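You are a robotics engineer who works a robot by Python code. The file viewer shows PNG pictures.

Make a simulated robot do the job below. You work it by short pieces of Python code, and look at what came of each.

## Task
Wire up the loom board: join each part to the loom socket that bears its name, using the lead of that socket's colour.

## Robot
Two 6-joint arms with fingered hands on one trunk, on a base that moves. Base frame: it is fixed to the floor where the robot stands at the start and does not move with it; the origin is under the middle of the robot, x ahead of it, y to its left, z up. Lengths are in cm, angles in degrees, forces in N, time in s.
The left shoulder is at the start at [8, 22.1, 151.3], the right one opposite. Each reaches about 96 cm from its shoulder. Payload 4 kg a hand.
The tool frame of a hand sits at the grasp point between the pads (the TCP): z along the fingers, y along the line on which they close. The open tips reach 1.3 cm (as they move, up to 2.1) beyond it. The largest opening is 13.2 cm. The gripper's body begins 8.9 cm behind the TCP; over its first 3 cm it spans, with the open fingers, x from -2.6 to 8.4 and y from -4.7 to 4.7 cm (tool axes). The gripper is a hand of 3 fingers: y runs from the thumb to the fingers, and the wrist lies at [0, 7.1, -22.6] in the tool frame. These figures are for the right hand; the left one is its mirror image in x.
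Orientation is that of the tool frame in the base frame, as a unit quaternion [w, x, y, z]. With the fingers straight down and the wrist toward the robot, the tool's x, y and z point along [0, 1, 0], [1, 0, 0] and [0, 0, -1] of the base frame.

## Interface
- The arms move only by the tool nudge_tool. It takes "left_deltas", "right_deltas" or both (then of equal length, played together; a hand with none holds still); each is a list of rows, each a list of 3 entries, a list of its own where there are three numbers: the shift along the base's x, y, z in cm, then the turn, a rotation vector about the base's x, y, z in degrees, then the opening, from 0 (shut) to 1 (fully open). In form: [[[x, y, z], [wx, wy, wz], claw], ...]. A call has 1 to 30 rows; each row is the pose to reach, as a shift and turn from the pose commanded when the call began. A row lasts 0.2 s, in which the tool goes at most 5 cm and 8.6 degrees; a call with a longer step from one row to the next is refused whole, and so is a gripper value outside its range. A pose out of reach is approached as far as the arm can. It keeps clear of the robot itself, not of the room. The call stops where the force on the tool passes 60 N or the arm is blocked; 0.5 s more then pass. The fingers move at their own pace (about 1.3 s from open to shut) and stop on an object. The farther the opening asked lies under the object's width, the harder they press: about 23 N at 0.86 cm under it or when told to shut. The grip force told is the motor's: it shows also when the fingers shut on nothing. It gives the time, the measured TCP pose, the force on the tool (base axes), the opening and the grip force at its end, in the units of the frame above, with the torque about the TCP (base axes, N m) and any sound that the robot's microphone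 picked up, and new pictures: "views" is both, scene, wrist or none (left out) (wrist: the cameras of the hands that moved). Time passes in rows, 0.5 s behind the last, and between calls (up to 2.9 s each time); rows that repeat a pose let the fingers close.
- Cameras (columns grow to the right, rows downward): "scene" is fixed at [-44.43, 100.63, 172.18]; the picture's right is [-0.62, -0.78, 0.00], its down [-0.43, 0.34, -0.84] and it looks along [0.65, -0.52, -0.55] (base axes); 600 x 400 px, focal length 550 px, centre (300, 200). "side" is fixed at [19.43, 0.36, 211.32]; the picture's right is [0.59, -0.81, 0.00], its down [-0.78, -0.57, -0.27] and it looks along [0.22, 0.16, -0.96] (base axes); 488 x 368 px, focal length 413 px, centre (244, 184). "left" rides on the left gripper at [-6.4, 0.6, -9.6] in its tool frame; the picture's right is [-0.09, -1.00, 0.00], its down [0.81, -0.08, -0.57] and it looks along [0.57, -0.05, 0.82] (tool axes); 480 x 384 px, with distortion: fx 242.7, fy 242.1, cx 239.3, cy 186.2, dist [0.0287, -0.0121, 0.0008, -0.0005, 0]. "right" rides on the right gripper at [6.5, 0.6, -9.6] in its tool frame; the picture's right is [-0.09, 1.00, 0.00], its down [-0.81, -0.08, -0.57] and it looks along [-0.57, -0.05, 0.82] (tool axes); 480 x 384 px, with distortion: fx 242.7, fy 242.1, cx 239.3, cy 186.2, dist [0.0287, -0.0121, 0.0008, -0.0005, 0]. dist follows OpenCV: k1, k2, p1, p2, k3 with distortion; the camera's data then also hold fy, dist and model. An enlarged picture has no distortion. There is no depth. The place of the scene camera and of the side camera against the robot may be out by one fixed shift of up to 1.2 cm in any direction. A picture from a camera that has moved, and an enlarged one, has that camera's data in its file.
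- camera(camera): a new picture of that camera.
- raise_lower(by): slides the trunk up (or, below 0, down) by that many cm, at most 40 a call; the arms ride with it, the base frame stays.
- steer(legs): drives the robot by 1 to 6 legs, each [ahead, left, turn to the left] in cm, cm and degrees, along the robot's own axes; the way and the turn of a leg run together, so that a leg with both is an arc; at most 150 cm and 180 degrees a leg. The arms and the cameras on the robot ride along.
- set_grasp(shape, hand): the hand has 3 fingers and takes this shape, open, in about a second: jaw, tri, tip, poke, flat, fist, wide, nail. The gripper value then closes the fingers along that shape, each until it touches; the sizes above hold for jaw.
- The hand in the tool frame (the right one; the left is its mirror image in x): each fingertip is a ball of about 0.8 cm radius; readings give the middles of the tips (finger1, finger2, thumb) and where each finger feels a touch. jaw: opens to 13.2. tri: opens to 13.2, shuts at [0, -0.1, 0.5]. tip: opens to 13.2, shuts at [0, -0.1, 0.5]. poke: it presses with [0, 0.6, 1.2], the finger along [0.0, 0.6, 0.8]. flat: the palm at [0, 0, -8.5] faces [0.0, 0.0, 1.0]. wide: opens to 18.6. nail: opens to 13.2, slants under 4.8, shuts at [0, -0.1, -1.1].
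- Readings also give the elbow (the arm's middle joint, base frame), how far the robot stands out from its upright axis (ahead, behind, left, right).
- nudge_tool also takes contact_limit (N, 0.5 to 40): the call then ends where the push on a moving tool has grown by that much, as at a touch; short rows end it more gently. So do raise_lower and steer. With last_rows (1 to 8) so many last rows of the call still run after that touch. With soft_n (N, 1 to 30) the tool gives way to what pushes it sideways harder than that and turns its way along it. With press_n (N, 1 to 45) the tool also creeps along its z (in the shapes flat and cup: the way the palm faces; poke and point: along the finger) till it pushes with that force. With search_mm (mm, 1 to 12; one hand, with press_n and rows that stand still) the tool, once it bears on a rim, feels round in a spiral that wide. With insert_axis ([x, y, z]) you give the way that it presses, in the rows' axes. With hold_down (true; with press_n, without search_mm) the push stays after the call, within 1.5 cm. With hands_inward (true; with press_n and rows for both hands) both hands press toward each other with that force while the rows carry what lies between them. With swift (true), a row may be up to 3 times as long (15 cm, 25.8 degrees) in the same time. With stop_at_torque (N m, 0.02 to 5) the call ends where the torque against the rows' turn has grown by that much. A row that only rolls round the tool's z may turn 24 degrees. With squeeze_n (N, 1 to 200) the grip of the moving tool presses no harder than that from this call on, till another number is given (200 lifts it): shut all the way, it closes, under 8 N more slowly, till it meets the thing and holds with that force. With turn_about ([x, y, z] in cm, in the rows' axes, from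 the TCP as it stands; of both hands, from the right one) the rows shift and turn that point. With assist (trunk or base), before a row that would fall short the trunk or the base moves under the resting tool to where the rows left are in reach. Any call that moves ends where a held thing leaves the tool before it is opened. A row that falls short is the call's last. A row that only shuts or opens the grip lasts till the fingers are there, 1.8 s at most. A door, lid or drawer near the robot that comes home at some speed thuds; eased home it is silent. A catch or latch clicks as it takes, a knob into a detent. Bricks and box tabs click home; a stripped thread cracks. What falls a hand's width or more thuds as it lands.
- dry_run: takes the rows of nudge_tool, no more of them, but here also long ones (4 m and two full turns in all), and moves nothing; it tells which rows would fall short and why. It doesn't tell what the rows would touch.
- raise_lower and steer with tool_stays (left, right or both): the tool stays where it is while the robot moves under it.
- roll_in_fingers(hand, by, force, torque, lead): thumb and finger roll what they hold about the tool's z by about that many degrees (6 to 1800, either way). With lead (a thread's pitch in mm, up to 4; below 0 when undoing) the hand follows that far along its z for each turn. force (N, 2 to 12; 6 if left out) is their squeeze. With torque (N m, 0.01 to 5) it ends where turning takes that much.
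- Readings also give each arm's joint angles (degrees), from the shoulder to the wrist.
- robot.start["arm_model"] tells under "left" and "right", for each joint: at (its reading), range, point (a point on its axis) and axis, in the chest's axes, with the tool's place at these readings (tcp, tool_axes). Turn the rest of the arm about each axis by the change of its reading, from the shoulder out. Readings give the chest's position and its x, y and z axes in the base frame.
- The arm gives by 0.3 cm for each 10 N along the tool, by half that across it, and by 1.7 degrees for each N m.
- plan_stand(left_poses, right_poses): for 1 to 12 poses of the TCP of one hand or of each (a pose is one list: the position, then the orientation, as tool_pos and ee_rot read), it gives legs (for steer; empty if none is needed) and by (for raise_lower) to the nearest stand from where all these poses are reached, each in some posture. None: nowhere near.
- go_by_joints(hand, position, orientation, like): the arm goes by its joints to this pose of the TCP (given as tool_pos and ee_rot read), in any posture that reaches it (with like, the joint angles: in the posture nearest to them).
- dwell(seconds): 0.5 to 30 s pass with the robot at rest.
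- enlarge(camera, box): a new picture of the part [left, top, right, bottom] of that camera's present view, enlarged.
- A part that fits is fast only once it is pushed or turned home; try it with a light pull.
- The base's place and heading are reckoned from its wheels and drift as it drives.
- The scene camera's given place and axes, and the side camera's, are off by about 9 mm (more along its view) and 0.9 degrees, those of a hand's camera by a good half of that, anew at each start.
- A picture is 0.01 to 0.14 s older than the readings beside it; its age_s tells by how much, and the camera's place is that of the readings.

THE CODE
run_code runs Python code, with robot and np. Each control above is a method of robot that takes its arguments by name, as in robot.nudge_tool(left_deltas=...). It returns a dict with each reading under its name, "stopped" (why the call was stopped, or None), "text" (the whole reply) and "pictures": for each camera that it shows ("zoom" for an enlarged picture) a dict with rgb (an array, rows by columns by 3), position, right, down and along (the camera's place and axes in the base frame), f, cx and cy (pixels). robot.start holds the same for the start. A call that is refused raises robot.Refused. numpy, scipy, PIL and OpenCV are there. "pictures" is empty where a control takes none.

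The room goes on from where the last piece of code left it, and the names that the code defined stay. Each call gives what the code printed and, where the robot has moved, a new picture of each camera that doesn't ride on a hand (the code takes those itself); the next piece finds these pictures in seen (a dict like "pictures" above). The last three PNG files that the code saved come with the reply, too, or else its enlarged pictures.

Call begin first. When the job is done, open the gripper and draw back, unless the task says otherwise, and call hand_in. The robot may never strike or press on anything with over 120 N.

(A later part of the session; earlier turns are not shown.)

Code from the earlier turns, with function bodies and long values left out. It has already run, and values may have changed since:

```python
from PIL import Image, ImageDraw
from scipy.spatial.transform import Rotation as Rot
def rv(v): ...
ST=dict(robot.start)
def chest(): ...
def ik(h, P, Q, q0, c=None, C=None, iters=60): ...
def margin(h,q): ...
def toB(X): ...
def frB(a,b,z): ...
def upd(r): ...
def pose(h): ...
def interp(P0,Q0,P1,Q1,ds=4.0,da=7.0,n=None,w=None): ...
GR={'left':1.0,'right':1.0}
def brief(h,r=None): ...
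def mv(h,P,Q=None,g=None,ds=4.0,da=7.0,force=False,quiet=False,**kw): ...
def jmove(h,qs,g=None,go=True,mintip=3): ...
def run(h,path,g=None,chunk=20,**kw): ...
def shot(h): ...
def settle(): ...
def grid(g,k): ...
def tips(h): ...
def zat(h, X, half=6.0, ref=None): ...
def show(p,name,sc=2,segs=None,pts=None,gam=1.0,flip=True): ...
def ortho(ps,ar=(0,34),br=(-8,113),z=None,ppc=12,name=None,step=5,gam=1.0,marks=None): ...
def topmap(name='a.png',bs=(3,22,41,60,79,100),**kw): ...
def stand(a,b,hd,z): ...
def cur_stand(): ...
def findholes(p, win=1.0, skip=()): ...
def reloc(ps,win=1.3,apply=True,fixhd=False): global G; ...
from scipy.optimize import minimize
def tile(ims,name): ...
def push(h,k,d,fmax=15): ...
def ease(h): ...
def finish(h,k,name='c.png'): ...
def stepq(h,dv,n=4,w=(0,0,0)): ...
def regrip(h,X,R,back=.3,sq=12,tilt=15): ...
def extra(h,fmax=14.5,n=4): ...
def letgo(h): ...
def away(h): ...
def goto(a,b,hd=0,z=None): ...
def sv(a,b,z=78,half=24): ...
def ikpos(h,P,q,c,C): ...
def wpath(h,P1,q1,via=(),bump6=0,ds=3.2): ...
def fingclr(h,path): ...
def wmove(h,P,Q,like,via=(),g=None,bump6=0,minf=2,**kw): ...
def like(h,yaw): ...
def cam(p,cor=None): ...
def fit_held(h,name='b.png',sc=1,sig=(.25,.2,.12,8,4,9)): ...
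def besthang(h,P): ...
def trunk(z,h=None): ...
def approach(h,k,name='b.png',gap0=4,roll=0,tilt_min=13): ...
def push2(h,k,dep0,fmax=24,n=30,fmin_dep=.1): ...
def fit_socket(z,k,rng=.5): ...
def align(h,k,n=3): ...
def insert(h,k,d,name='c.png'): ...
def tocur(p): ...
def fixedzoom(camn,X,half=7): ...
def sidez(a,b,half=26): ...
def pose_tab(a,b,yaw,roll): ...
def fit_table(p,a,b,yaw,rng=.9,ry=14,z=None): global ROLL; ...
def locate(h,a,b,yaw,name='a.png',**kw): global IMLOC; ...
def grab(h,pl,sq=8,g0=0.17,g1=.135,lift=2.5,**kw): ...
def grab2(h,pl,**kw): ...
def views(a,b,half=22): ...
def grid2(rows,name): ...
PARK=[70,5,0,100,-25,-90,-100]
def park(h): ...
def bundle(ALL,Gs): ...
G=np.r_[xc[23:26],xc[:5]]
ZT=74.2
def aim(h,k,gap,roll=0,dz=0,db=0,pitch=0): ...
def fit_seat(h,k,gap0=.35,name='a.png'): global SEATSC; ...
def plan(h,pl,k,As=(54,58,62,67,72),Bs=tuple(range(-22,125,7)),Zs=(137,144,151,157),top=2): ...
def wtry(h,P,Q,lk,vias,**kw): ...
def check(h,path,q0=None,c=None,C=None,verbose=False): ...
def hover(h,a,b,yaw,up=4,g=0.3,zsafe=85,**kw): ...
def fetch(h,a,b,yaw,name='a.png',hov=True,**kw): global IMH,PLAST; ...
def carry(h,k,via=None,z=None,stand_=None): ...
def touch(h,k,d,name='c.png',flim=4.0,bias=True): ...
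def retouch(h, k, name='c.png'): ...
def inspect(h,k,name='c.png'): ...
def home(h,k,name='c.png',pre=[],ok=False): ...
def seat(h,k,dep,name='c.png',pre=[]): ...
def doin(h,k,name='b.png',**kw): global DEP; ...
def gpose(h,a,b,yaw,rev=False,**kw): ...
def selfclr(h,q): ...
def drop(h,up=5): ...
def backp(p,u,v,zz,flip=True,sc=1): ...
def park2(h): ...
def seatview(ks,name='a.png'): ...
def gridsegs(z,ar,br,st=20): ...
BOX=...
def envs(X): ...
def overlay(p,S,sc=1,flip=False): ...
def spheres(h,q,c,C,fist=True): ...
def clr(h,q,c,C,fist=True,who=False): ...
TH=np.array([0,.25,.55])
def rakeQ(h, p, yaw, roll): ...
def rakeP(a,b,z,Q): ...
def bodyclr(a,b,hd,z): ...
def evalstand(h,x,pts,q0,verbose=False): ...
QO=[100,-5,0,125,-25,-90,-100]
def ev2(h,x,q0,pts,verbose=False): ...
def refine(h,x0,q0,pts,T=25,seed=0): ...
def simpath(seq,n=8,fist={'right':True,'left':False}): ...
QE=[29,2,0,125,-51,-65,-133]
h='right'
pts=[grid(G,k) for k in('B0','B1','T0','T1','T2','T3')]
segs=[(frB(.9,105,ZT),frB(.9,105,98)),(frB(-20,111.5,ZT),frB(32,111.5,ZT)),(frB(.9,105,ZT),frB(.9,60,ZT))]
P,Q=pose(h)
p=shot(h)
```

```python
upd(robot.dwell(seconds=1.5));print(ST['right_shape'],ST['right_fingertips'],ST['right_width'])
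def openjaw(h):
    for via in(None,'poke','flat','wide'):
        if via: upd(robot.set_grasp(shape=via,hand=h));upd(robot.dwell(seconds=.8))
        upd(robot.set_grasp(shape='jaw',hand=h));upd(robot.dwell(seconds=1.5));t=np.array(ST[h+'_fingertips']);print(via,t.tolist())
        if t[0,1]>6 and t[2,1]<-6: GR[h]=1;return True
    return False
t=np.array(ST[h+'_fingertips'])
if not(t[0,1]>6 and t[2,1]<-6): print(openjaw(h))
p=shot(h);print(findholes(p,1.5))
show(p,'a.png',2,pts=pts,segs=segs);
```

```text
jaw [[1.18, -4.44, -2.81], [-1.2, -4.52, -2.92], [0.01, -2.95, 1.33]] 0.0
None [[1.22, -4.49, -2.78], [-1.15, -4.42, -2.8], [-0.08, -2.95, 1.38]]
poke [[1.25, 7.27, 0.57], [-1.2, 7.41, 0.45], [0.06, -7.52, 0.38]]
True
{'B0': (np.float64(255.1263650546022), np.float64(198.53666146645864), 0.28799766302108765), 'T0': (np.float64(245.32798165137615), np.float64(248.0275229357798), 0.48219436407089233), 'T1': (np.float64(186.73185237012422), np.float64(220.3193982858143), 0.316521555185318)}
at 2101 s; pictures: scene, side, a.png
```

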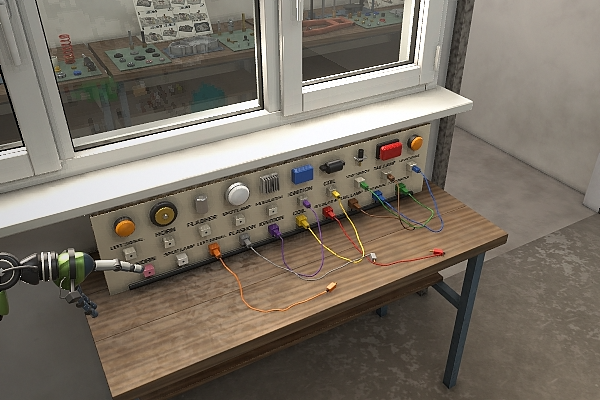

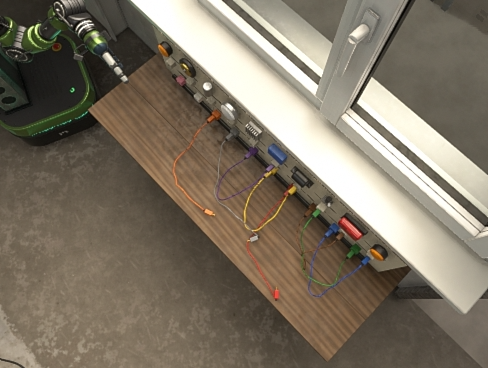

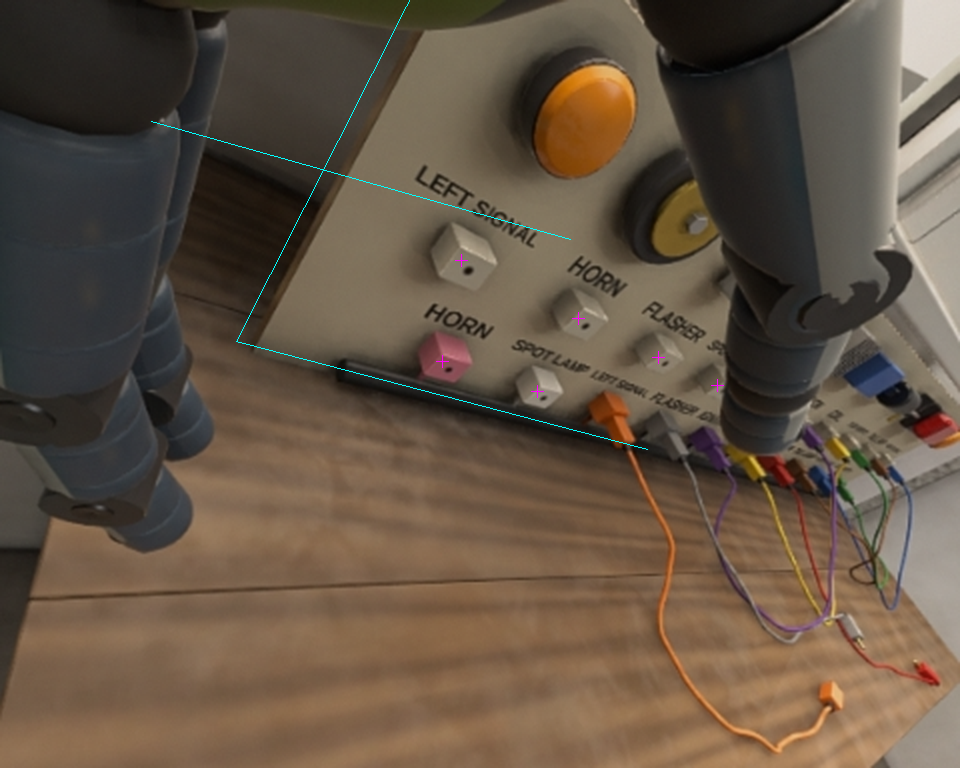

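```python
reloc([p],win=1.5);reloc([p],win=.9);print(np.round(cur_stand(),1))
def pcheck(h,path,fist,q0=None,verbose=True):
    c,C=chest();q=np.array(ST[h+'_joint angles'] if q0 is None else q0,float);w=(99,0,'');mm=99;em=0;j5=99;sf=99;jump=0
    for P,Q in path:
        qn,e=ik(h,P,Q,q,c,C);jump=max(jump,np.abs(qn-q).max());q=qn;em=max(em,e);mm=min(mm,margin(h,q).min());j5=min(j5,abs(q[5]));sf=min(sf,selfclr(h,q));w=min(w,clr(h,q,c,C,fist,True))
    if verbose: print('clr',w,'margin %.0f j5 %.0f self %.1f err %.2f jump %.0f'%(mm,j5,sf,em,jump),q.round(0))
    return w[0],mm,em,jump
def tmove(h,poses,fist=True,minc=1.0,g=None,ds=1.5,da=3.5,go=True,**kw):
    path=[];P0,Q0=pose(h)
    for P,Q in poses: path+=interp(P0,Q0,np.array(P,float),Q,ds,da);P0,Q0=P,Q
    w,mm,em,jump=pcheck(h,path,fist)
    if not go: return path
    if w<minc or mm<1.5 or em>.2 or jump>20: raise RuntimeError('unsafe')
    r=run(h,path,g,**kw);settle();brief(h);return r
# move the hand back out past the bench end, then drive in
Q=rakeQ(h,35,5,20)
tmove(h,[(frB(14,114,87),Q)],fist=False,g=.55)
goto(32.5,173,-20,None)
print(toB(pose(h)[0]))
for pp,yy,rr in((20,0,60),(15,0,80),(25,0,70)):
    Q=rakeQ(h,pp,yy,rr);tmove(h,[(frB(3,115,85),Q),(frB(-10,112,83),Q)],fist=False,go=False)
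```

```text
reloc [ 0.07 -0.66 -0.21 -0.  ] {'B0': 0.2, 'T0': 0.2, 'T1': 0.2}
reloc [ 0.06 -0.    0.   -0.  ] {'B0': 0.2, 'T0': 0.2, 'T1': 0.2}
[ 39.2 173.4 -20.1 117.9]
clr (9.4, 29, 'parts') margin 12 j5 45 self 3.7 err 0.02 jump 2 [  13.  -15.    0.  135.  -62.  -45. -147.]
right P [54.69 87.22 87.16] B [ 14.05 114.12  87.16] F [0.6, 0.8, 0.8] w 7.32 gf 0.0 stop None
stand [ 32.1 172.6 -19.9 117.9]
[  6.75 113.23  87.08]
clr (2.3, 19, 'sill') margin -7 j5 34 self 3.4 err 0.02 jump 3 [   2.    3.    0.  105.  -69.  -37. -171.]
clr (2.3, 19, 'sill') margin -41 j5 34 self 2.9 err 0.02 jump 4 [   3.    2.    0.  106.  -52.  -36. -204.]
clr (1.8, 14, 'sill') margin -34 j5 39 self 3.6 err 0.00 jump 5 [   4.    4.    0.  109.  -47.  -41. -196.]
at 2107 s; pictures: scene, side
```

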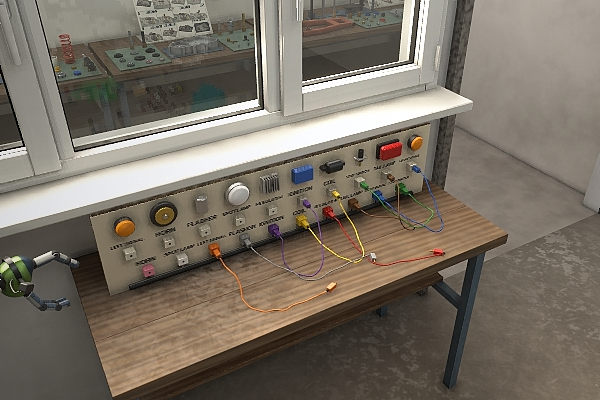

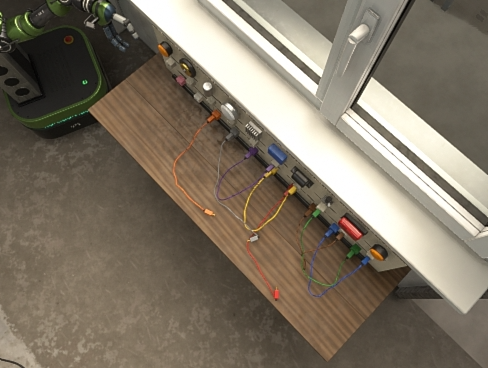

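```python
c,C=stand(*cur_stand()[:3],109);P,Q=pose(h);q,e=ik(h,P,Q,ST[h+'_joint angles'],c,C);print(q.round(0),margin(h,q).min(),clr(h,q,c,C,False,True),selfclr(h,q),clr('left',ST['left_joint angles'],c,C,False,True))
Q=rakeQ(h,30,-3,20)
tmove(h,[(frB(0,114,84.5),Q)],fist=False)
trunk(110,h);print(np.round(cur_stand(),1),toB(pose(h)[0]))
tmove(h,[(frB(-11,111,83),Q)],fist=False,contact_limit=5)
p1=shot(h);show(p1,'a.png',2,gam=.7);
z=zat(h,frB(-13,80,ZT),16);show(z,'b.png',2,gam=.6);
```

```text
[  13.   -6.    0.  144.  -49.  -56. -166.] 2.809071314574851 (3.6, 18, 'sill') 8.698724901913687 (10.3, 1, 'handle')
clr (1.4, 19, 'sill') margin 15 j5 48 self 4.7 err 0.00 jump 6 [   2.   -5.    0.  118.  -85.  -58. -129.]
right P [68.5  85.18 84.32] B [  0.1  113.89  84.32] F [-0.2, 0.6, -1.2] w 7.32 gf 0.2 stop None
[ 32.2 172.5 -19.9 110.3] [  0.12 113.85  84.36]
clr (2.7, 14, 'sill') margin 23 j5 60 self 12.6 err 0.00 jump 3 [  -0.   15.    0.  104.  -82.  -60. -137.]
right P [79.4  80.99 82.77] B [-11.25 111.14  82.77] F [0.4, 0.1, 0.3] w 7.32 gf 0.1 stop None
at 2116 s; pictures: scene, side, a.png, b.png
```

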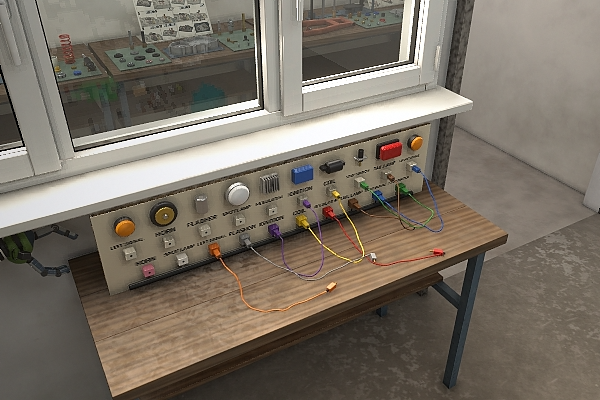

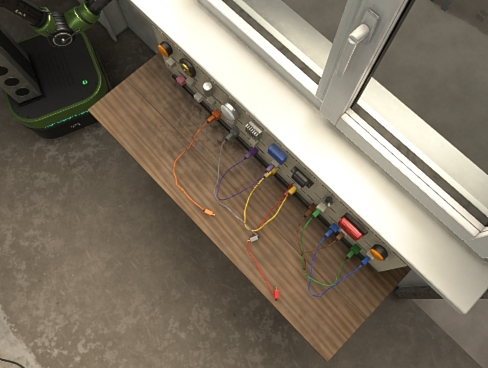

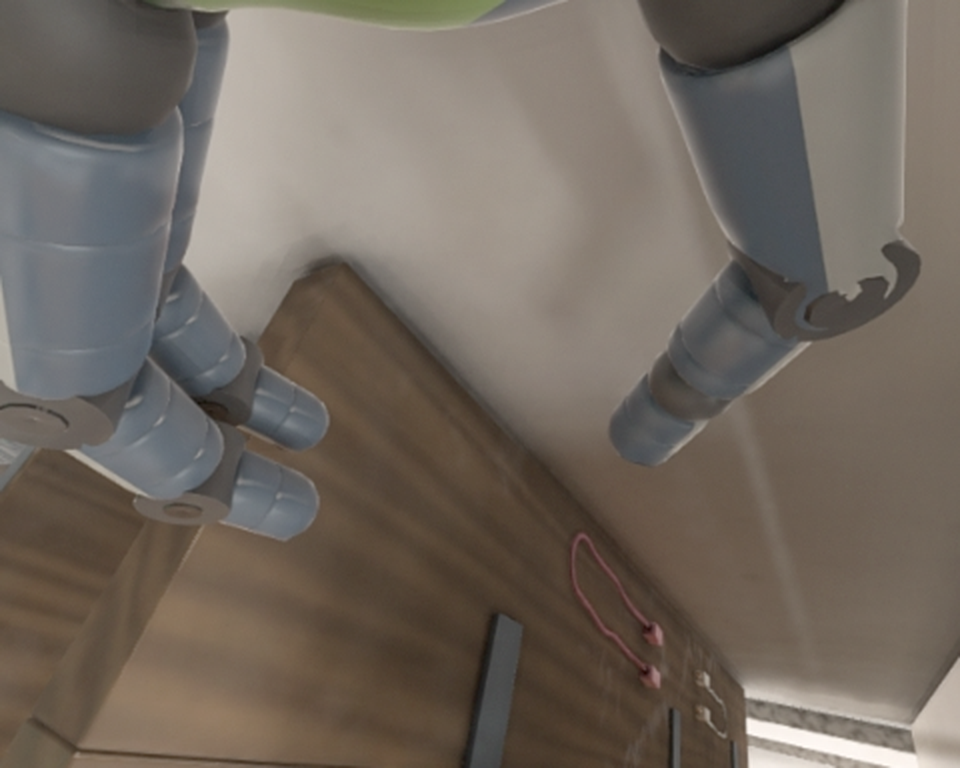

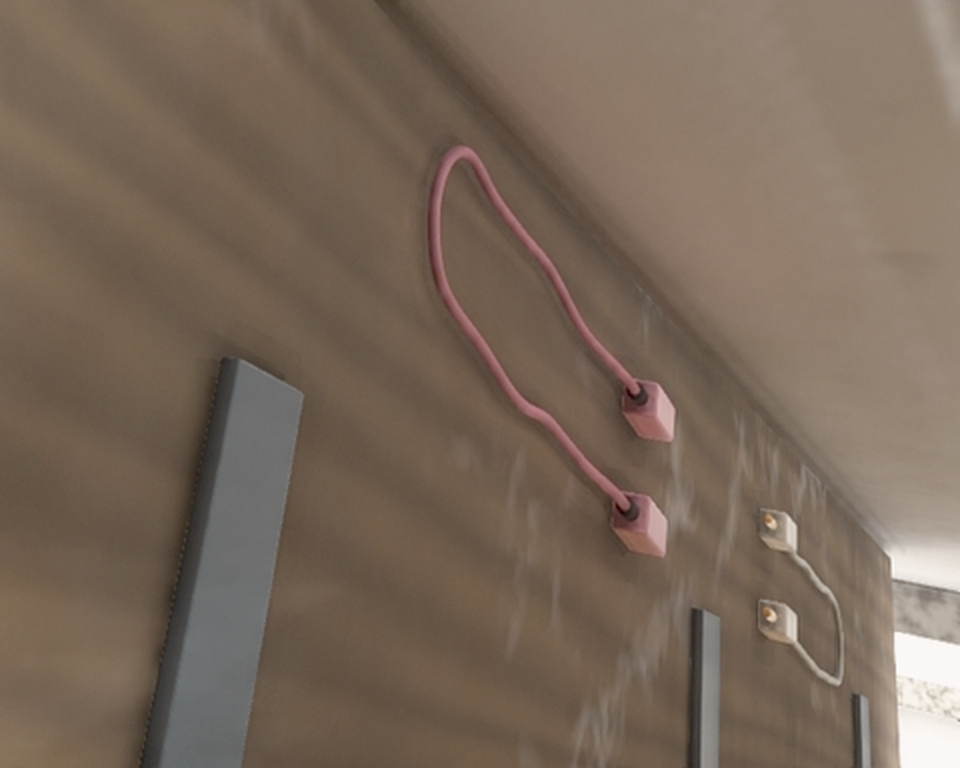

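```python
ortho([z,p1],ar=(-24,3),br=(52,114),z=ZT+.18,ppc=20,name='a.png',gam=.55,step=2);
for uv in[(462,149),(434,220),(445,290),(530,408),(490,192),(545,260),(640,395),(632,510),(235,358),(302,393),(380,5),(890,555)]: print(uv,backp(z,*uv,ZT+.2,sc=2).round(1))
for uv in[(342,262),(80,750),(400,765),(190,545)]: print(uv,backp(p1,*uv,ZT,sc=2).round(1))
```

```text
(462, 149) [-18.8  83.9  74.4]
(434, 220) [-16.2  85.2  74.4]
(445, 290) [-14.7  83.9  74.4]
(530, 408) [-13.4  76.2  74.4]
(490, 192) [-18.4  81.4  74.4]
(545, 260) [-18.   76.   74.4]
(640, 395) [-16.5  64.1  74.4]
(632, 510) [-12.5  64.5  74.4]
(235, 358) [-10.4  94.2  74.4]
(302, 393) [-10.4  91.1  74.4]
(380, 5) [-20.2  90.4  74.4]
(890, 555) [-20.9  -5.   74.4]
(342, 262) [-20.  111.8  74.2]
(80, 750) [ -3.  111.6  74.2]
(400, 765) [-3.2 99.1 74.2]
(190, 545) [ -7.9 111.7  74.2]
at 2116 s; pictures: a.png
```

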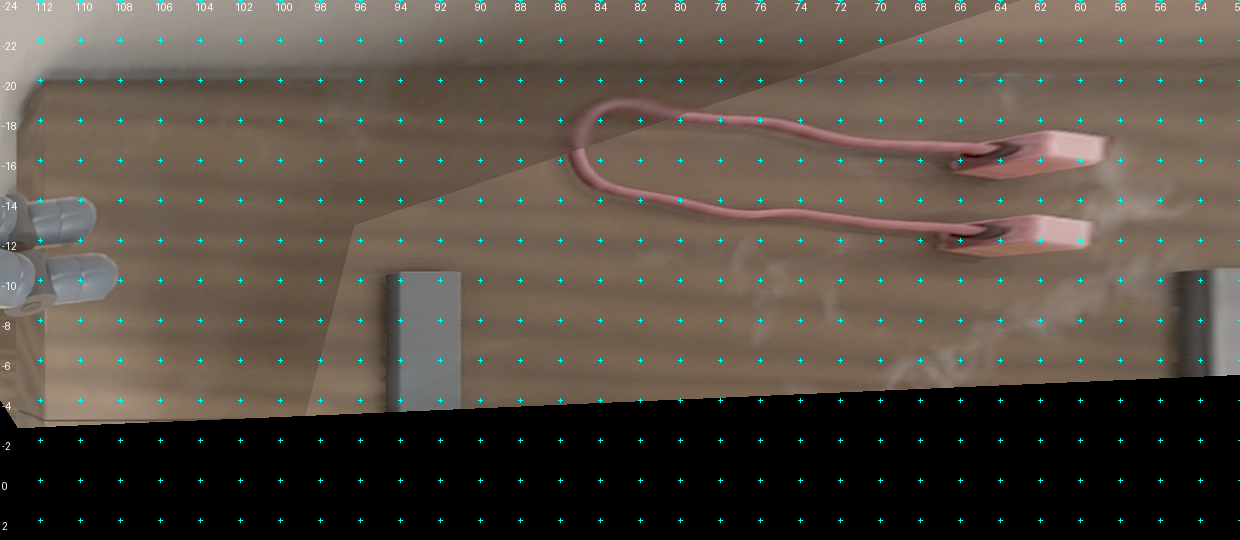

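```python
BOX['wall']=([-60,-22,0],[-20.7,300,260]);BOX['foot']=([-10.5,91,ZT],[0,94.6,ZT+.7]);BOX['foot2']=([-10.6,10,ZT],[0,14,ZT+.7])
LO=np.array([v[0] for v in BOX.values()],float);HI=np.array([v[1] for v in BOX.values()],float);BN=list(BOX)
def bestang(h,pt,q0,prev=None,wprev=.02,zs=(0,),c=None,C=None):
    if c is None:c,C=chest()
    def f(ang):
        Q=rakeQ(h,*ang);v=[]
        for dz in zs:
            q,e=ik(h,rakeP(pt[0],pt[1],pt[2]+dz,Q),Q,q0,c,C,iters=25);m=margin(h,q);m[2]-=5;steep=np.degrees(np.arcsin(-(Q@np.array([0,.68,.73]))[2]))
            v+=[clr(h,q,c,C),m.min()/3,(abs(q[5])-12)/4,selfclr(h,q)+1,5-e*10,(steep-55)/3]
        return np.log(np.exp(-np.array(v)*3).sum())/3+(wprev*np.linalg.norm(ang-prev) if prev is not None else 0)
    x0=np.array(prev if prev is not None else[47,0,20.]);r=minimize(f,x0,method='Nelder-Mead',options=dict(initial_simplex=x0+np.r_[np.zeros((1,3)),np.diag([4,4,8])],maxfev=120,xatol=.3,fatol=.01))
    Q=rakeQ(h,*r.x);q,e=ik(h,rakeP(*pt,Q),Q,q0,c,C);print(pt,r.x.round(0),q.round(0),clr(h,q,c,C,True,True));return r.x,q
WP=[(-16.2,82.3,75),(-16.2,95,75),(-16,109.8,75),(-8,109.8,75),(0,109.5,75),(8,108.5,75),(14,107.5,75)]
ANG=[];q=[26,53,0,41,-73,-40,-115];prev=None
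for i,pt in enumerate(WP):
    prev,q=bestang(h,pt,q,prev,zs=(0,2) if i<3 else (0,));ANG.append(prev)
```

```text
(-16.2, 82.3, 75) [49. 10. -4.] [  26.   49.    0.   45.  -70.  -39. -106.] (2.2, 28, 'table')
(-16.2, 95, 75) [49. 11. -4.] [  17.   32.    0.   77.  -61.  -52. -121.] (2.2, 28, 'table')
(-16, 109.8, 75) [49. 11. -4.] [   3.   20.    0.   95.  -67.  -66. -121.] (2.4, 28, 'table')
(-8, 109.8, 75) [55.  9. -1.] [   9.   13.    0.  110.  -56.  -69. -133.] (2.7, 28, 'table')
(0, 109.5, 75) [56.  9. -0.] [  16.    5.    0.  122.  -48.  -68. -141.] (2.7, 28, 'table')
(8, 108.5, 75) [69.  8. -0.] [  29.    5.    0.  128.  -29.  -79. -157.] (3.2, 28, 'table')
(14, 107.5, 75) [70.  3. -1.] [  37.    3.    0.  131.  -27.  -80. -158.] (3.3, 28, 'table')
at 2116 s; pictures: none, as the robot has not moved
```

```python
P,Q=pose(h);tmove(h,[(frB(-9,119,83),Q)],fist=False,g=1)
upd(robot.set_grasp(shape='fist',hand=h));upd(robot.dwell(seconds=1));print(ST[h+'_fingertips'])
def rk(i,dz=0,pt=None): Q=rakeQ(h,*ANG[i]);pt=WP[i] if pt is None else pt;return rakeP(pt[0],pt[1],pt[2]+dz,Q),Q
tmove(h,[rk(2,0,(-12,116,78)),rk(2,2)],contact_limit=5)
print(toB(tips(h)[2]))
tmove(h,[rk(1,2)],contact_limit=4);print(toB(tips(h)[2]))
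p=shot(h);show(p,'a.png',2,gam=.6,pts=[frB(-16.2,82.3,ZT)]);
```

```text
clr (3.9, 14, 'sill') margin 34 j5 62 self 15.9 err 0.00 jump 2 [ -10.    9.    0.  112.  -87.  -69. -138.]
right P [78.02 88.99 83.11] B [ -8.85 118.9   83.11] F [0.5, -0.2, 0.6] w 13.15 gf 0.0 stop None
[[1.24, -3.38, -7.58], [-1.19, -3.39, -7.48], [0.05, 0.14, 0.62]]
clr (1.6, 14, 'sill') margin 35 j5 67 self 16.3 err 0.00 jump 3 [   3.   21.    0.   97.  -65.  -67. -124.]
right P [83.96 79.31 77.62] B [-15.99 110.07  77.62] F [0.1, 0.2, -0.1] w 0.0 gf 0.0 stop None
[-16.01 109.77  77.06]
clr (2.3, 25, 'wall') margin 48 j5 53 self 24.4 err 0.00 jump 3 [  17.   33.    0.   79.  -59.  -53. -124.]
right P [82.11 64.33 77.67] B [-16.1   94.98  77.67] F [-0.4, 1.5, -0.6] w 0.0 gf 0.1 stop None
[-16.12  94.67  77.11]
at 2135 s; pictures: scene, side, a.png
```

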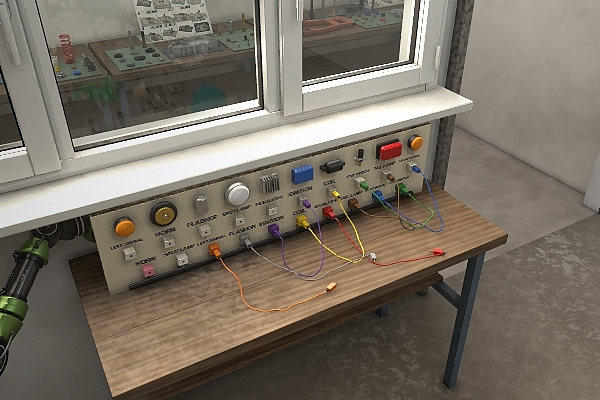

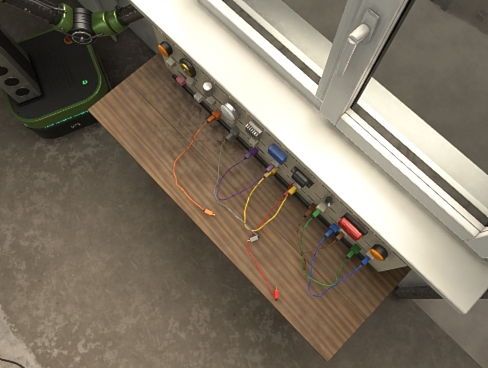

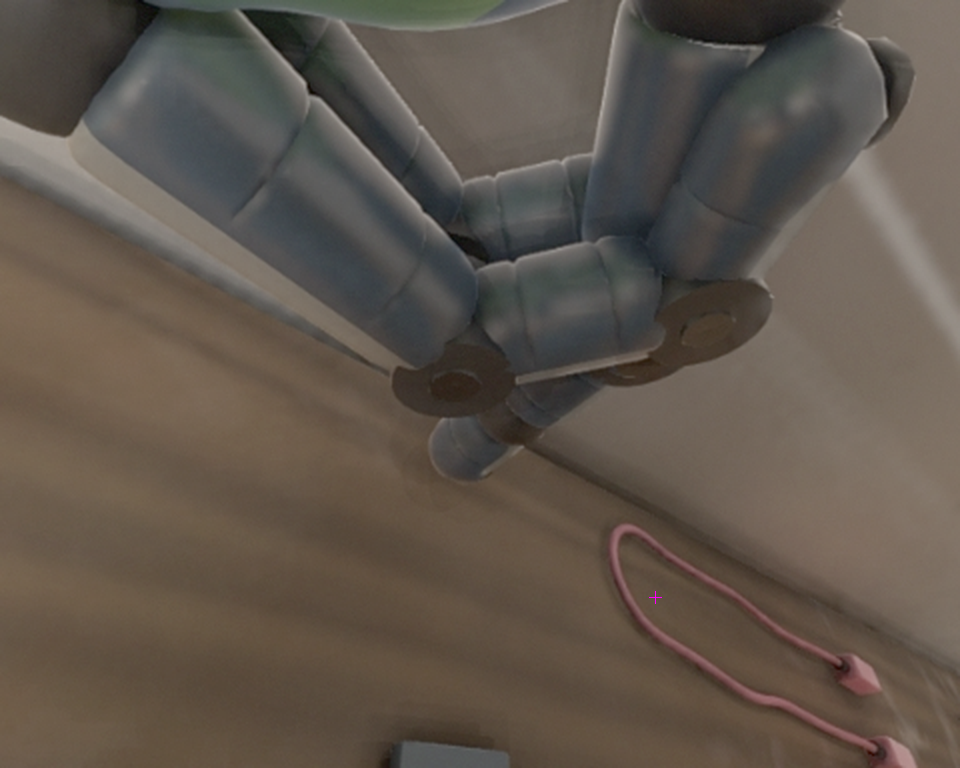

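```python
tmove(h,[rk(0,2,(-16.3,82.6,75))],contact_limit=4)
tmove(h,[rk(0,.4,(-16.3,82.6,75))],contact_limit=3,ds=.5)
def down(h,f=1.5,n=12,st=.1):
    F0=np.array(stepq(h,[0,0,0])[0])
    for i in range(n):
        F,s=stepq(h,[0,0,-st])
        if F[2]-F0[2]>f:break
    print('down',i,F.round(1),toB(tips(h)[2]).round(2));return F
down(h)
p=shot(h);show(p,'a.png',2,gam=.6);
```

```text
clr (2.2, 13, 'wall') margin 47 j5 41 self 32.0 err 0.00 jump 5 [  26.   49.    0.   49.  -66.  -41. -111.]
right P [80.62 52.35 77.45] B [-16.18  82.9   77.45] F [-0.2, 0.2, 0.0] w 0.0 gf 0.1 stop None
clr (2.2, 25, 'wall') margin 45 j5 40 self 38.8 err 0.01 jump 3 [  25.   49.    0.   47.  -69.  -40. -108.]
right P [80.66 52.28 76.12] B [-16.23  82.84  76.12] F [0.4, 0.8, -0.4] w 0.0 gf 0.1 stop None
down 9 [0.3 0.6 2.1] [-16.5   82.27  74.81]
at 2153 s; pictures: scene, side, a.png
```

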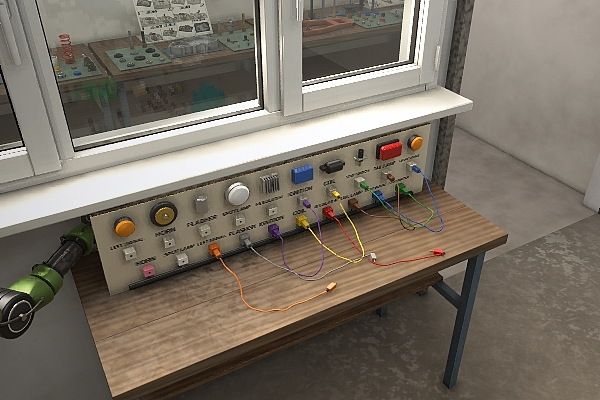

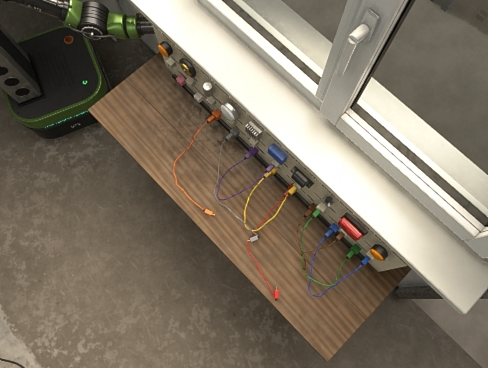

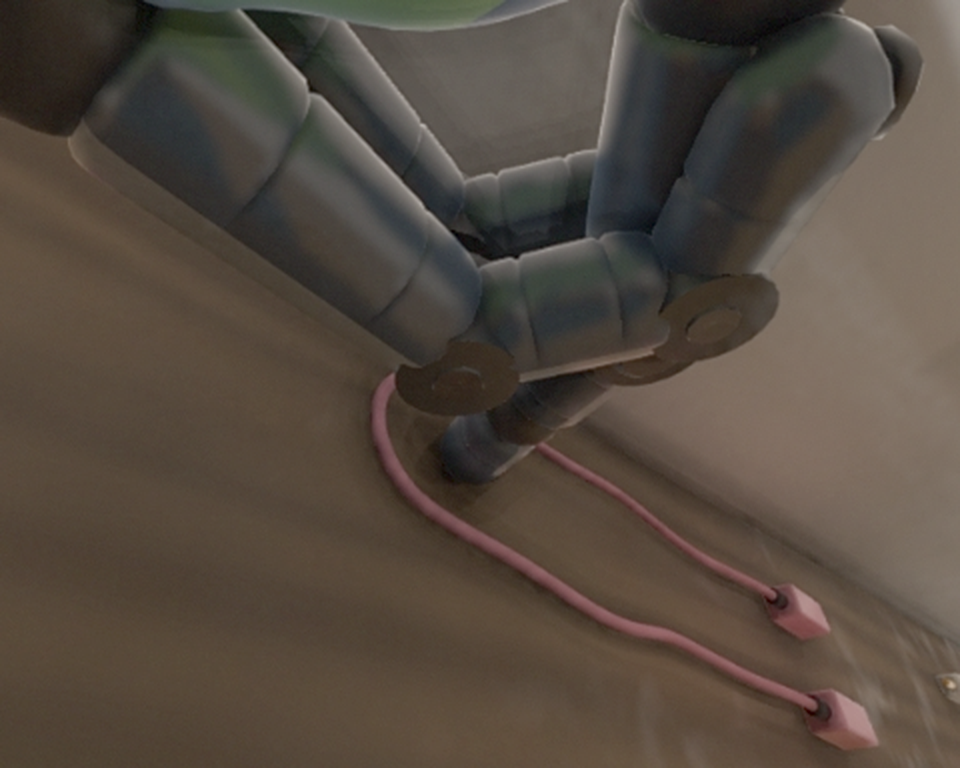

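```python
def drag(h,a,b,Q1=None,step=2.0,fz=1.3,flim=7,minc=.8):
    T0=toB(tips(h)[2]);P0,Q0=pose(h);Q1=Q0 if Q1 is None else Q1
    n=max(1,int(np.ceil(np.hypot(a-T0[0],b-T0[1])/step)));w=Rot.from_matrix(Q1@Q0.T).as_rotvec(degrees=True)/n
    P1=frB(a,b,T0[2])-Q1@(Q0.T@(tips(h)[2]-P0));ck=pcheck(h,interp(P0,Q0,P1,Q1,1.5,3),True)
    if ck[0]<minc or ck[1]<1.5 or ck[2]>.2: raise RuntimeError('unsafe')
    d=(frB(a,b,T0[2])-tips(h)[2])/n;dz=0;log=[]
    for i in range(n):
        P,Q=pose(h);th=Q@TH;dv=d+[0,0,dz]+th-rv(w)@th
        rows=[[list(map(float,dv*t)),list(map(float,w*t)),GR[h]] for t in(.25,.5,.75,1,1,1,1)]
        r=upd(robot.nudge_tool(**{h+'_deltas':rows}));F=np.array(ST[h+'_mean force']);T=toB(tips(h)[2])
        dz=float(np.clip((F[2]-fz)*.06,-.12,.25));log.append(f'({T[0]:.1f},{T[1]:.1f},{T[2]:.2f}) {np.hypot(*F[:2]):.1f}/{F[2]:.1f}')
        if r['stopped'] or np.linalg.norm(F)>flim or 'heard' in r['text']: print('halt',r['stopped'],F,[l for l in r['text'].split('\n') if 'heard' in l]);break
    print(' '.join(log))
drag(h,-16.3,91)
ims=[show(shot(h),None,1,gam=.6)]
drag(h,-16.2,99)
ims.append(show(shot(h),None,1,gam=.6));tile(ims,'a.png')
```

```text
clr (1.7, 28, 'table') margin 48 j5 41 self 32.9 err 0.00 jump 4 [  19.   36.    0.   69.  -65.  -49. -116.]
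(-16.5,83.7,74.89) 0.1/1.1 (-16.4,85.6,74.72) 1.0/1.9 (-16.3,87.3,74.72) 0.3/0.6 (-16.2,89.2,74.96) 0.6/0.9 (-16.2,90.8,74.77) 1.1/2.3
clr (1.6, 28, 'table') margin 54 j5 50 self 28.2 err 0.02 jump 2 [  13.   28.    0.   82.  -65.  -57. -118.]
(-16.2,92.7,74.82) 0.6/0.9 (-16.3,94.4,74.72) 0.7/0.6 (-16.2,95.8,74.88) 0.9/1.6 (-16.3,97.3,74.74) 0.8/3.0 (-16.2,99.3,74.97) 0.3/1.0
at 2169 s; pictures: scene, side, a.png
```

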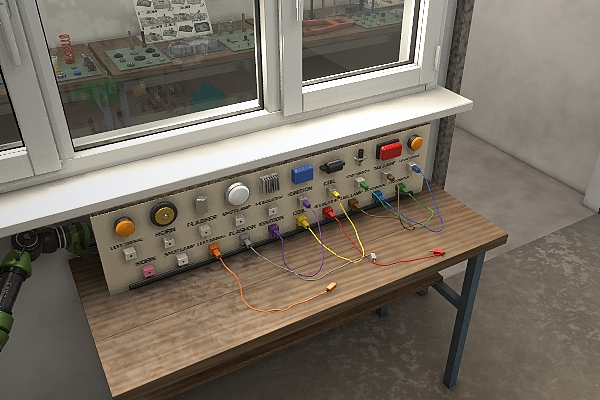

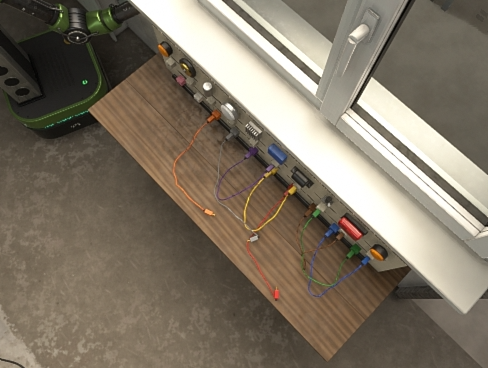

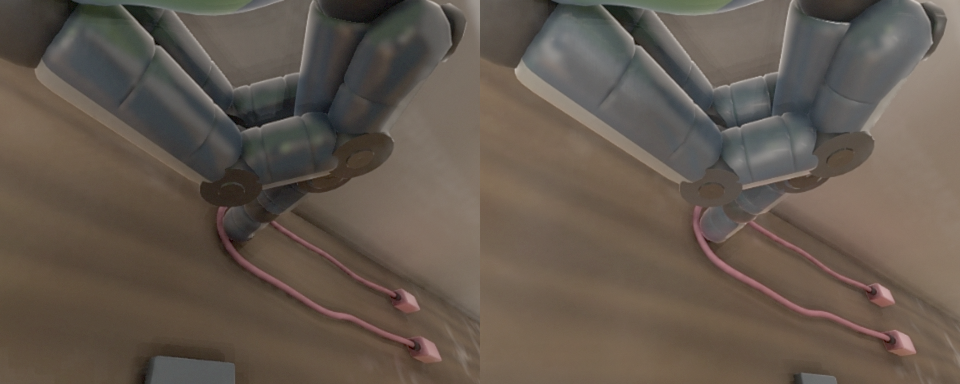

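```python
drag(h,-16,109.4)
ims=[show(shot(h),None,1,gam=.6)]
drag(h,-8,109.6,rakeQ(h,*ANG[3]))
ims.append(show(shot(h),None,1,gam=.6))
drag(h,-2,109.6,rakeQ(h,*ANG[4]))
ims.append(show(shot(h),None,1,gam=.6));tile(ims,'a.png')
```

```text
clr (1.8, 28, 'table') margin 48 j5 59 self 23.3 err 0.00 jump 2 [   3.   21.    0.   94.  -69.  -67. -119.]
(-16.1,100.7,74.75) 0.7/1.9 (-16.1,102.5,74.89) 0.6/0.9 (-16.1,104.1,74.80) 0.2/0.4 (-16.0,106.1,74.74) 0.8/1.3 (-16.1,107.6,74.95) 0.4/1.4 (-15.9,109.2,74.81) 0.4/0.7
clr (2.1, 28, 'table') margin 37 j5 67 self 19.1 err 0.00 jump 3 [   9.   12.    0.  110.  -56.  -69. -133.]
(-14.1,109.6,74.75) 0.2/0.7 (-12.2,109.3,74.83) 0.6/1.4 (-10.1,109.2,74.82) 1.0/2.3 (-8.0,109.6,74.80) 0.4/1.0
clr (2.5, 28, 'table') margin 28 j5 69 self 15.9 err 0.01 jump 2 [  13.    6.    0.  119.  -50.  -69. -139.]
(-6.4,109.6,74.77) 0.7/1.5 (-5.1,109.6,74.83) 0.7/1.8 (-3.5,109.6,74.86) 0.7/2.5 (-2.1,109.7,74.73) 0.3/1.0
at 2191 s; pictures: scene, side, a.png
```

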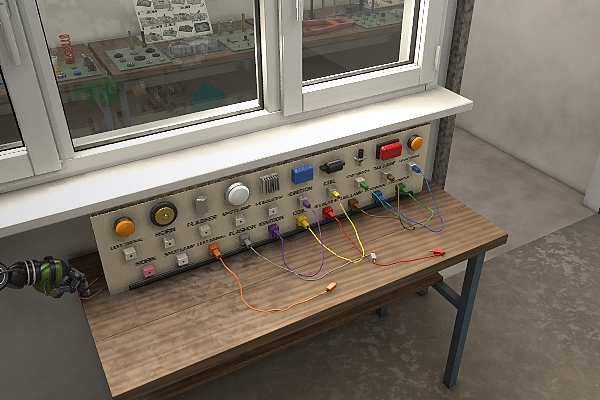

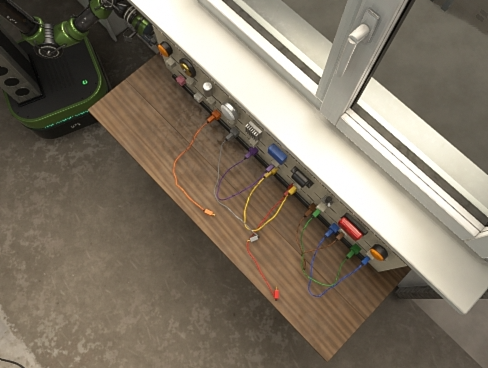

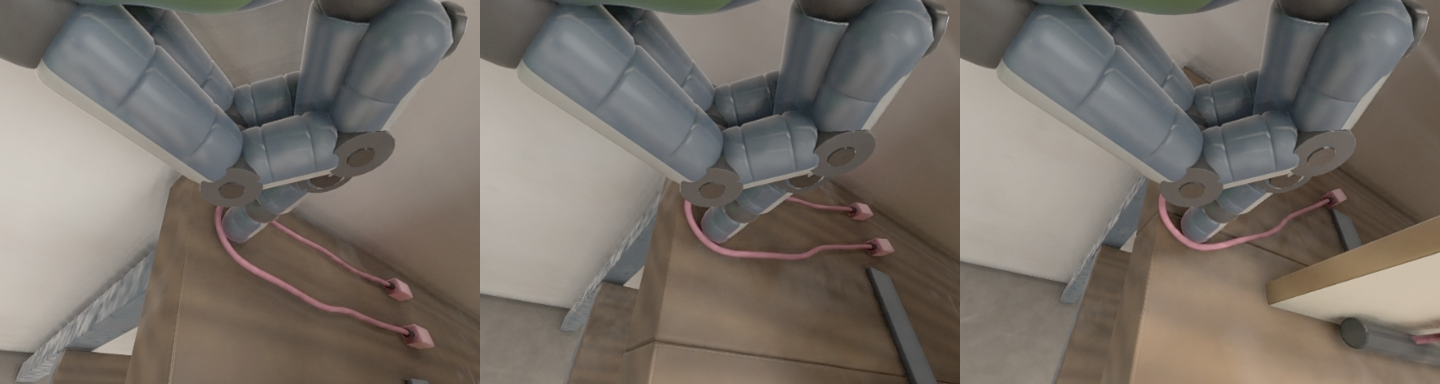

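```python
drag(h,3,109.2,rakeQ(h,58,9,0))
ims=[show(shot(h),None,1,gam=.6)]
drag(h,8,108.3,rakeQ(h,*ANG[5]))
ims.append(show(shot(h),None,1,gam=.6))
drag(h,14,107,rakeQ(h,*ANG[6]))
ims.append(show(shot(h),None,1,gam=.6));tile(ims,'a.png')
Image.fromarray(fixedzoom('scene',frB(2,106,76),14)['rgb']).save('b.png')
```

```text
clr (2.5, 28, 'table') margin 21 j5 68 self 13.3 err 0.02 jump 2 [  19.    2.    0.  126.  -43.  -68. -145.]
(-0.4,109.6,75.01) 0.1/0.2 (1.4,109.3,74.86) 1.4/2.2 (3.1,108.9,74.94) 0.5/1.5
clr (2.7, 28, 'table') margin 15 j5 70 self 13.8 err 0.00 jump 4 [  29.    5.    0.  129.  -29.  -79. -157.]
(4.7,108.9,74.87) 1.0/1.7 (6.3,108.8,74.97) 2.0/3.4 (7.9,108.4,74.94) 1.0/1.9
clr (3.1, 24, 'table') margin 14 j5 79 self 14.4 err 0.02 jump 2 [  37.    3.    0.  131.  -27.  -80. -158.]
(9.5,108.0,75.08) 1.6/2.7 (11.1,107.9,74.87) 1.1/2.3 (12.6,107.6,74.96) 0.6/0.8 (14.3,107.2,75.02) 0.4/1.1
at 2207 s; pictures: scene, side, a.png, b.png
```

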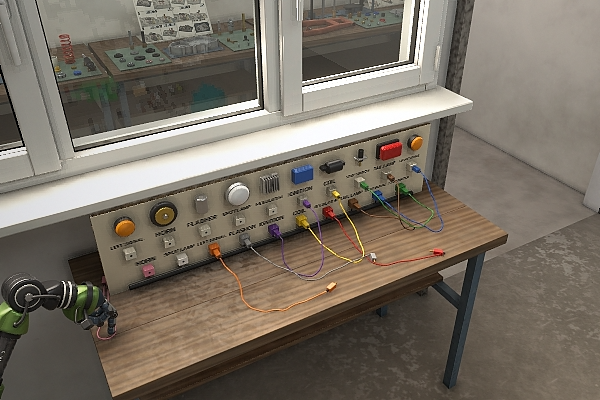

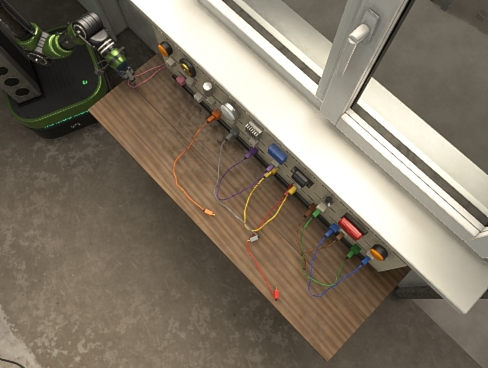

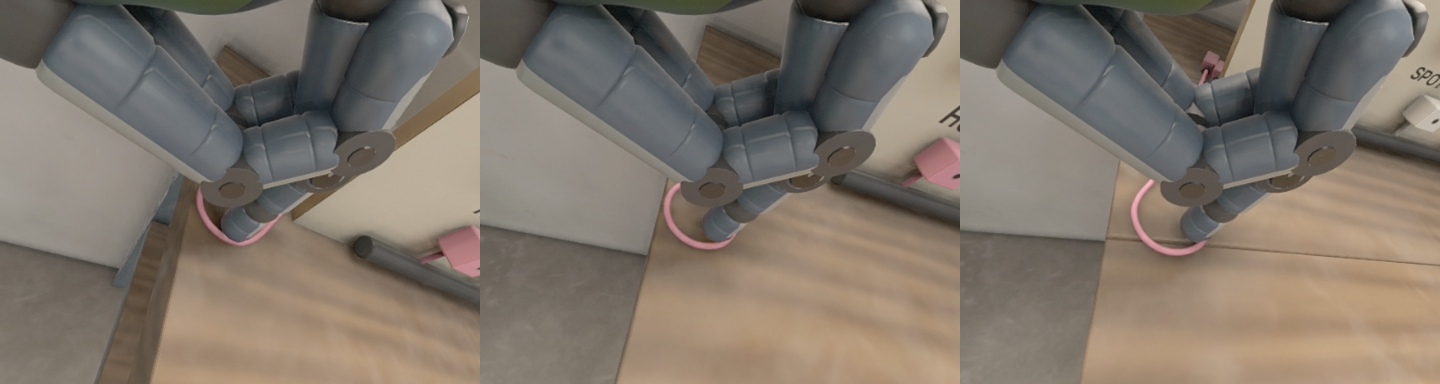

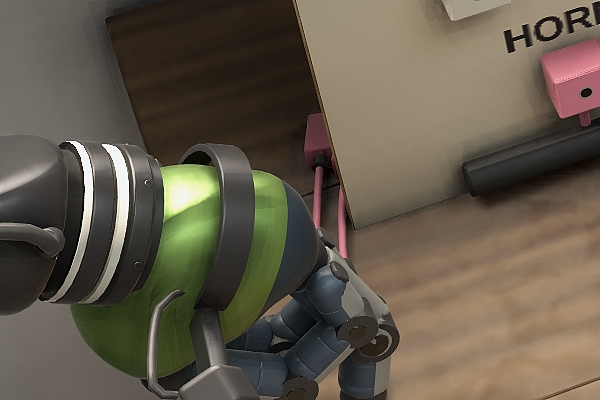

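```python
q=ST[h+'_joint angles'];prev=np.array(ANG[6]);W2=[(21,106.5,75),(27,102,75),(27.5,88,75)];A2=[]
for pt in W2:
    prev,q=bestang(h,pt,q,prev);A2.append(prev)
drag(h,21,106.5,rakeQ(h,*A2[0]))
ims=[Image.fromarray(sidez(12,103,16)['rgb'])]
tile(ims,'a.png')
```

```text
(21, 106.5, 75) [ 70. -15.  -4.] [  42.    3.    0.  131.  -39.  -86. -147.] (3.2, 28, 'table')
(27, 102, 75) [ 70. -15.  -4.] [  54.    6.    0.  128.  -30.  -81. -154.] (3.2, 28, 'table')
(27.5, 88, 75) [ 70. -15.  -4.] [  59.   24.    0.  102.  -27.  -72. -153.] (3.2, 28, 'table')
clr (3.2, 28, 'table') margin 15 j5 81 self 14.2 err 0.02 jump 2 [  41.    3.    0.  131.  -40.  -86. -146.]
(15.5,106.8,75.05) 2.3/4.4 (17.4,106.6,75.17) 0.1/0.1 (19.2,106.6,75.00) 1.3/2.1 (21.0,106.3,75.11) 1.0/1.6
at 2214 s; pictures: scene, side, a.png
```

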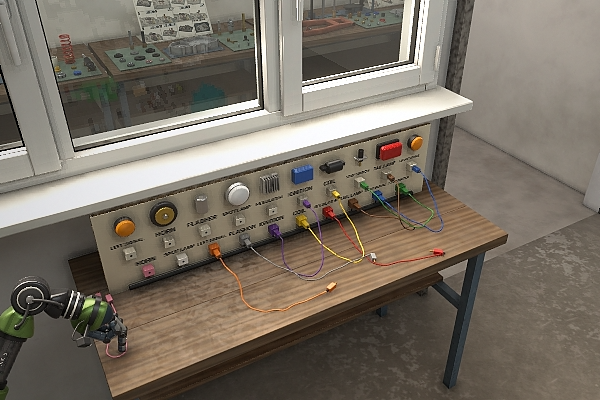

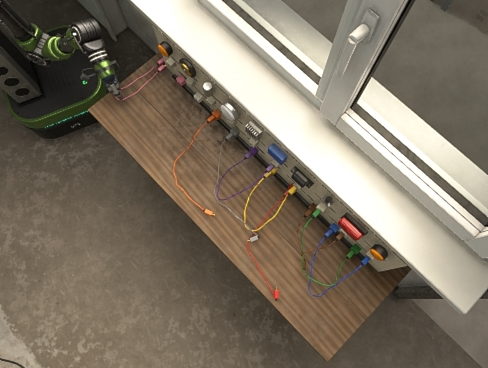

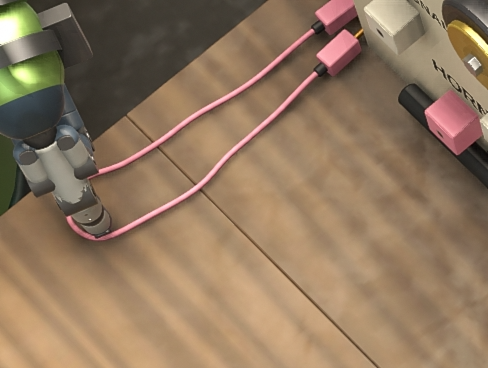

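```python
drag(h,28,104,rakeQ(h,*A2[1]))
drag(h,28.5,95)
ims=[Image.fromarray(sidez(17,98,18)['rgb'])]
drag(h,28.5,84)
ims.append(Image.fromarray(sidez(17,95,18)['rgb']))
tile(ims,'a.png')
```

```text
clr (3.3, 28, 'table') margin 15 j5 82 self 14.0 err 0.00 jump 3 [  54.    3.    0.  132.  -30.  -82. -154.]
(22.6,105.7,75.03) 0.3/0.0 (24.5,105.4,75.18) 0.3/0.8 (26.2,104.7,75.15) 0.2/0.7 (28.0,104.0,75.03) 1.5/2.3
clr (3.2, 28, 'table') margin 17 j5 76 self 14.9 err 0.02 jump 3 [  58.   14.    0.  117.  -27.  -76. -155.]
(28.2,102.3,74.95) 1.8/3.2 (28.3,100.2,75.14) 0.4/0.8 (28.3,98.5,75.00) 0.4/1.4 (28.6,96.6,75.06) 0.7/1.3 (28.6,95.0,74.99) 1.8/3.4
clr (3.2, 28, 'table') margin 17 j5 68 self 22.0 err 0.02 jump 3 [  61.   28.    0.   95.  -26.  -68. -153.]
(28.4,93.1,75.09) 0.4/-0.3 (28.5,91.6,74.99) 0.7/0.9 (28.5,89.8,75.04) 1.1/1.7 (28.6,87.7,75.13) 0.0/0.6 (28.4,85.9,74.99) 0.5/0.7 (28.6,84.2,75.02) 1.9/3.3
at 2238 s; pictures: scene, side, a.png
```

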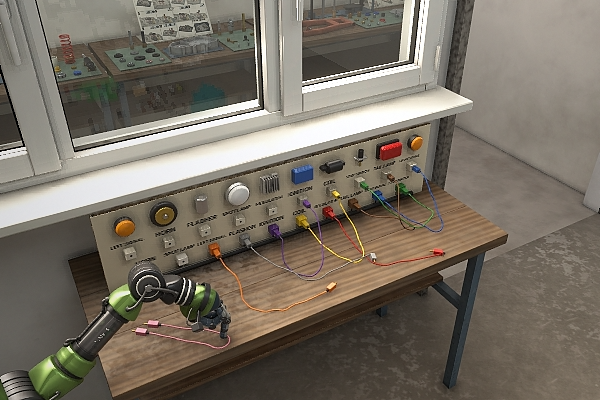

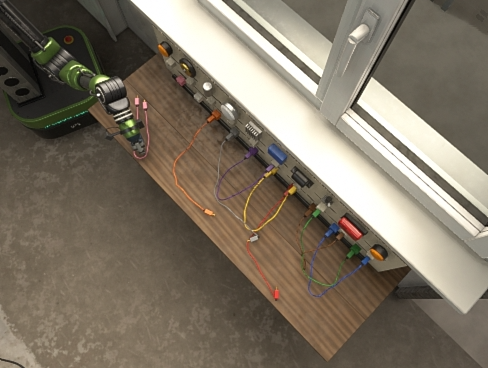

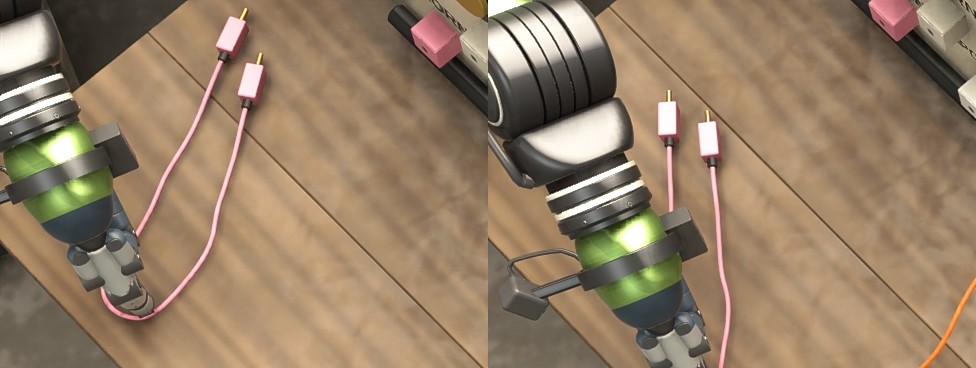

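```python
P,Q=pose(h);tmove(h,[(P+[0,0,5],Q)])
s0=cur_stand();ql=ST['left_joint angles'];qr=ST['right_joint angles']
simpath([(s0,ql,qr),((*s0[:3],150),ql,qr),((62,173,s0[2],150),ql,qr),((62,173,0,150),ql,qr)])
trunk(150);goto(62,173,-20,None);goto(62,173,0,None)
upd(robot.set_grasp(shape='poke',hand=h));print(openjaw(h))
jmove('right',[PARK],g=.3);jmove('left',[PARK],g=.3)
topmap(bs=(41,60,79,100))
```

```text
clr (4.5, 28, 'table') margin 15 j5 70 self 29.4 err 0.02 jump 2 [  61.   32.    0.   98.  -25.  -75. -157.]
right P [36.81 59.87 80.28] B [28.24 84.68 80.28] F [0.0, 0.0, -0.2] w 0.0 gf 0.1 stop None
[ 32. 173. -20. 150.] L (10.3, 1, 'handle') R (8.2, 28, 'table') body 9.1 self 8.8
[ 62. 173. -20. 150.] L (11.6, 7, 'handle') R (25.9, 6, 'sill') body 9.1 self 8.8
[ 62 173   0 150] L (41.1, 7, 'sill') R (32.2, 24, 'parts') body 36.4 self 8.8
stand [ 61.4 172.8 -19.7 149.4]
stand [ 61.8 172.7   0.3 149.6]
None [[1.2, 7.34, 0.55], [-1.13, 7.48, 0.54], [0.04, -7.52, 0.44]]
True
tip clr 20.6 n 11
right P [29.17 84.31 94.56] B [ 38.98 107.93  94.56] F [-0.3, 0.0, 0.2] w 3.92 gf 0.1 stop None
[70.0, 4.4, 0.0, 100.6, -24.9, -89.8, -99.6]
tip clr 62.8 n 7
left P [ 45.17 213.82  94.65] B [ 39.9  238.42  94.65] F [0.9, 0.0, -0.2] w 3.89 gf 0.1 stop None
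[70.7, 5.0, 0.0, 100.3, -24.6, -90.0, -100.9]
at 2258 s; pictures: scene, side, a.png
```

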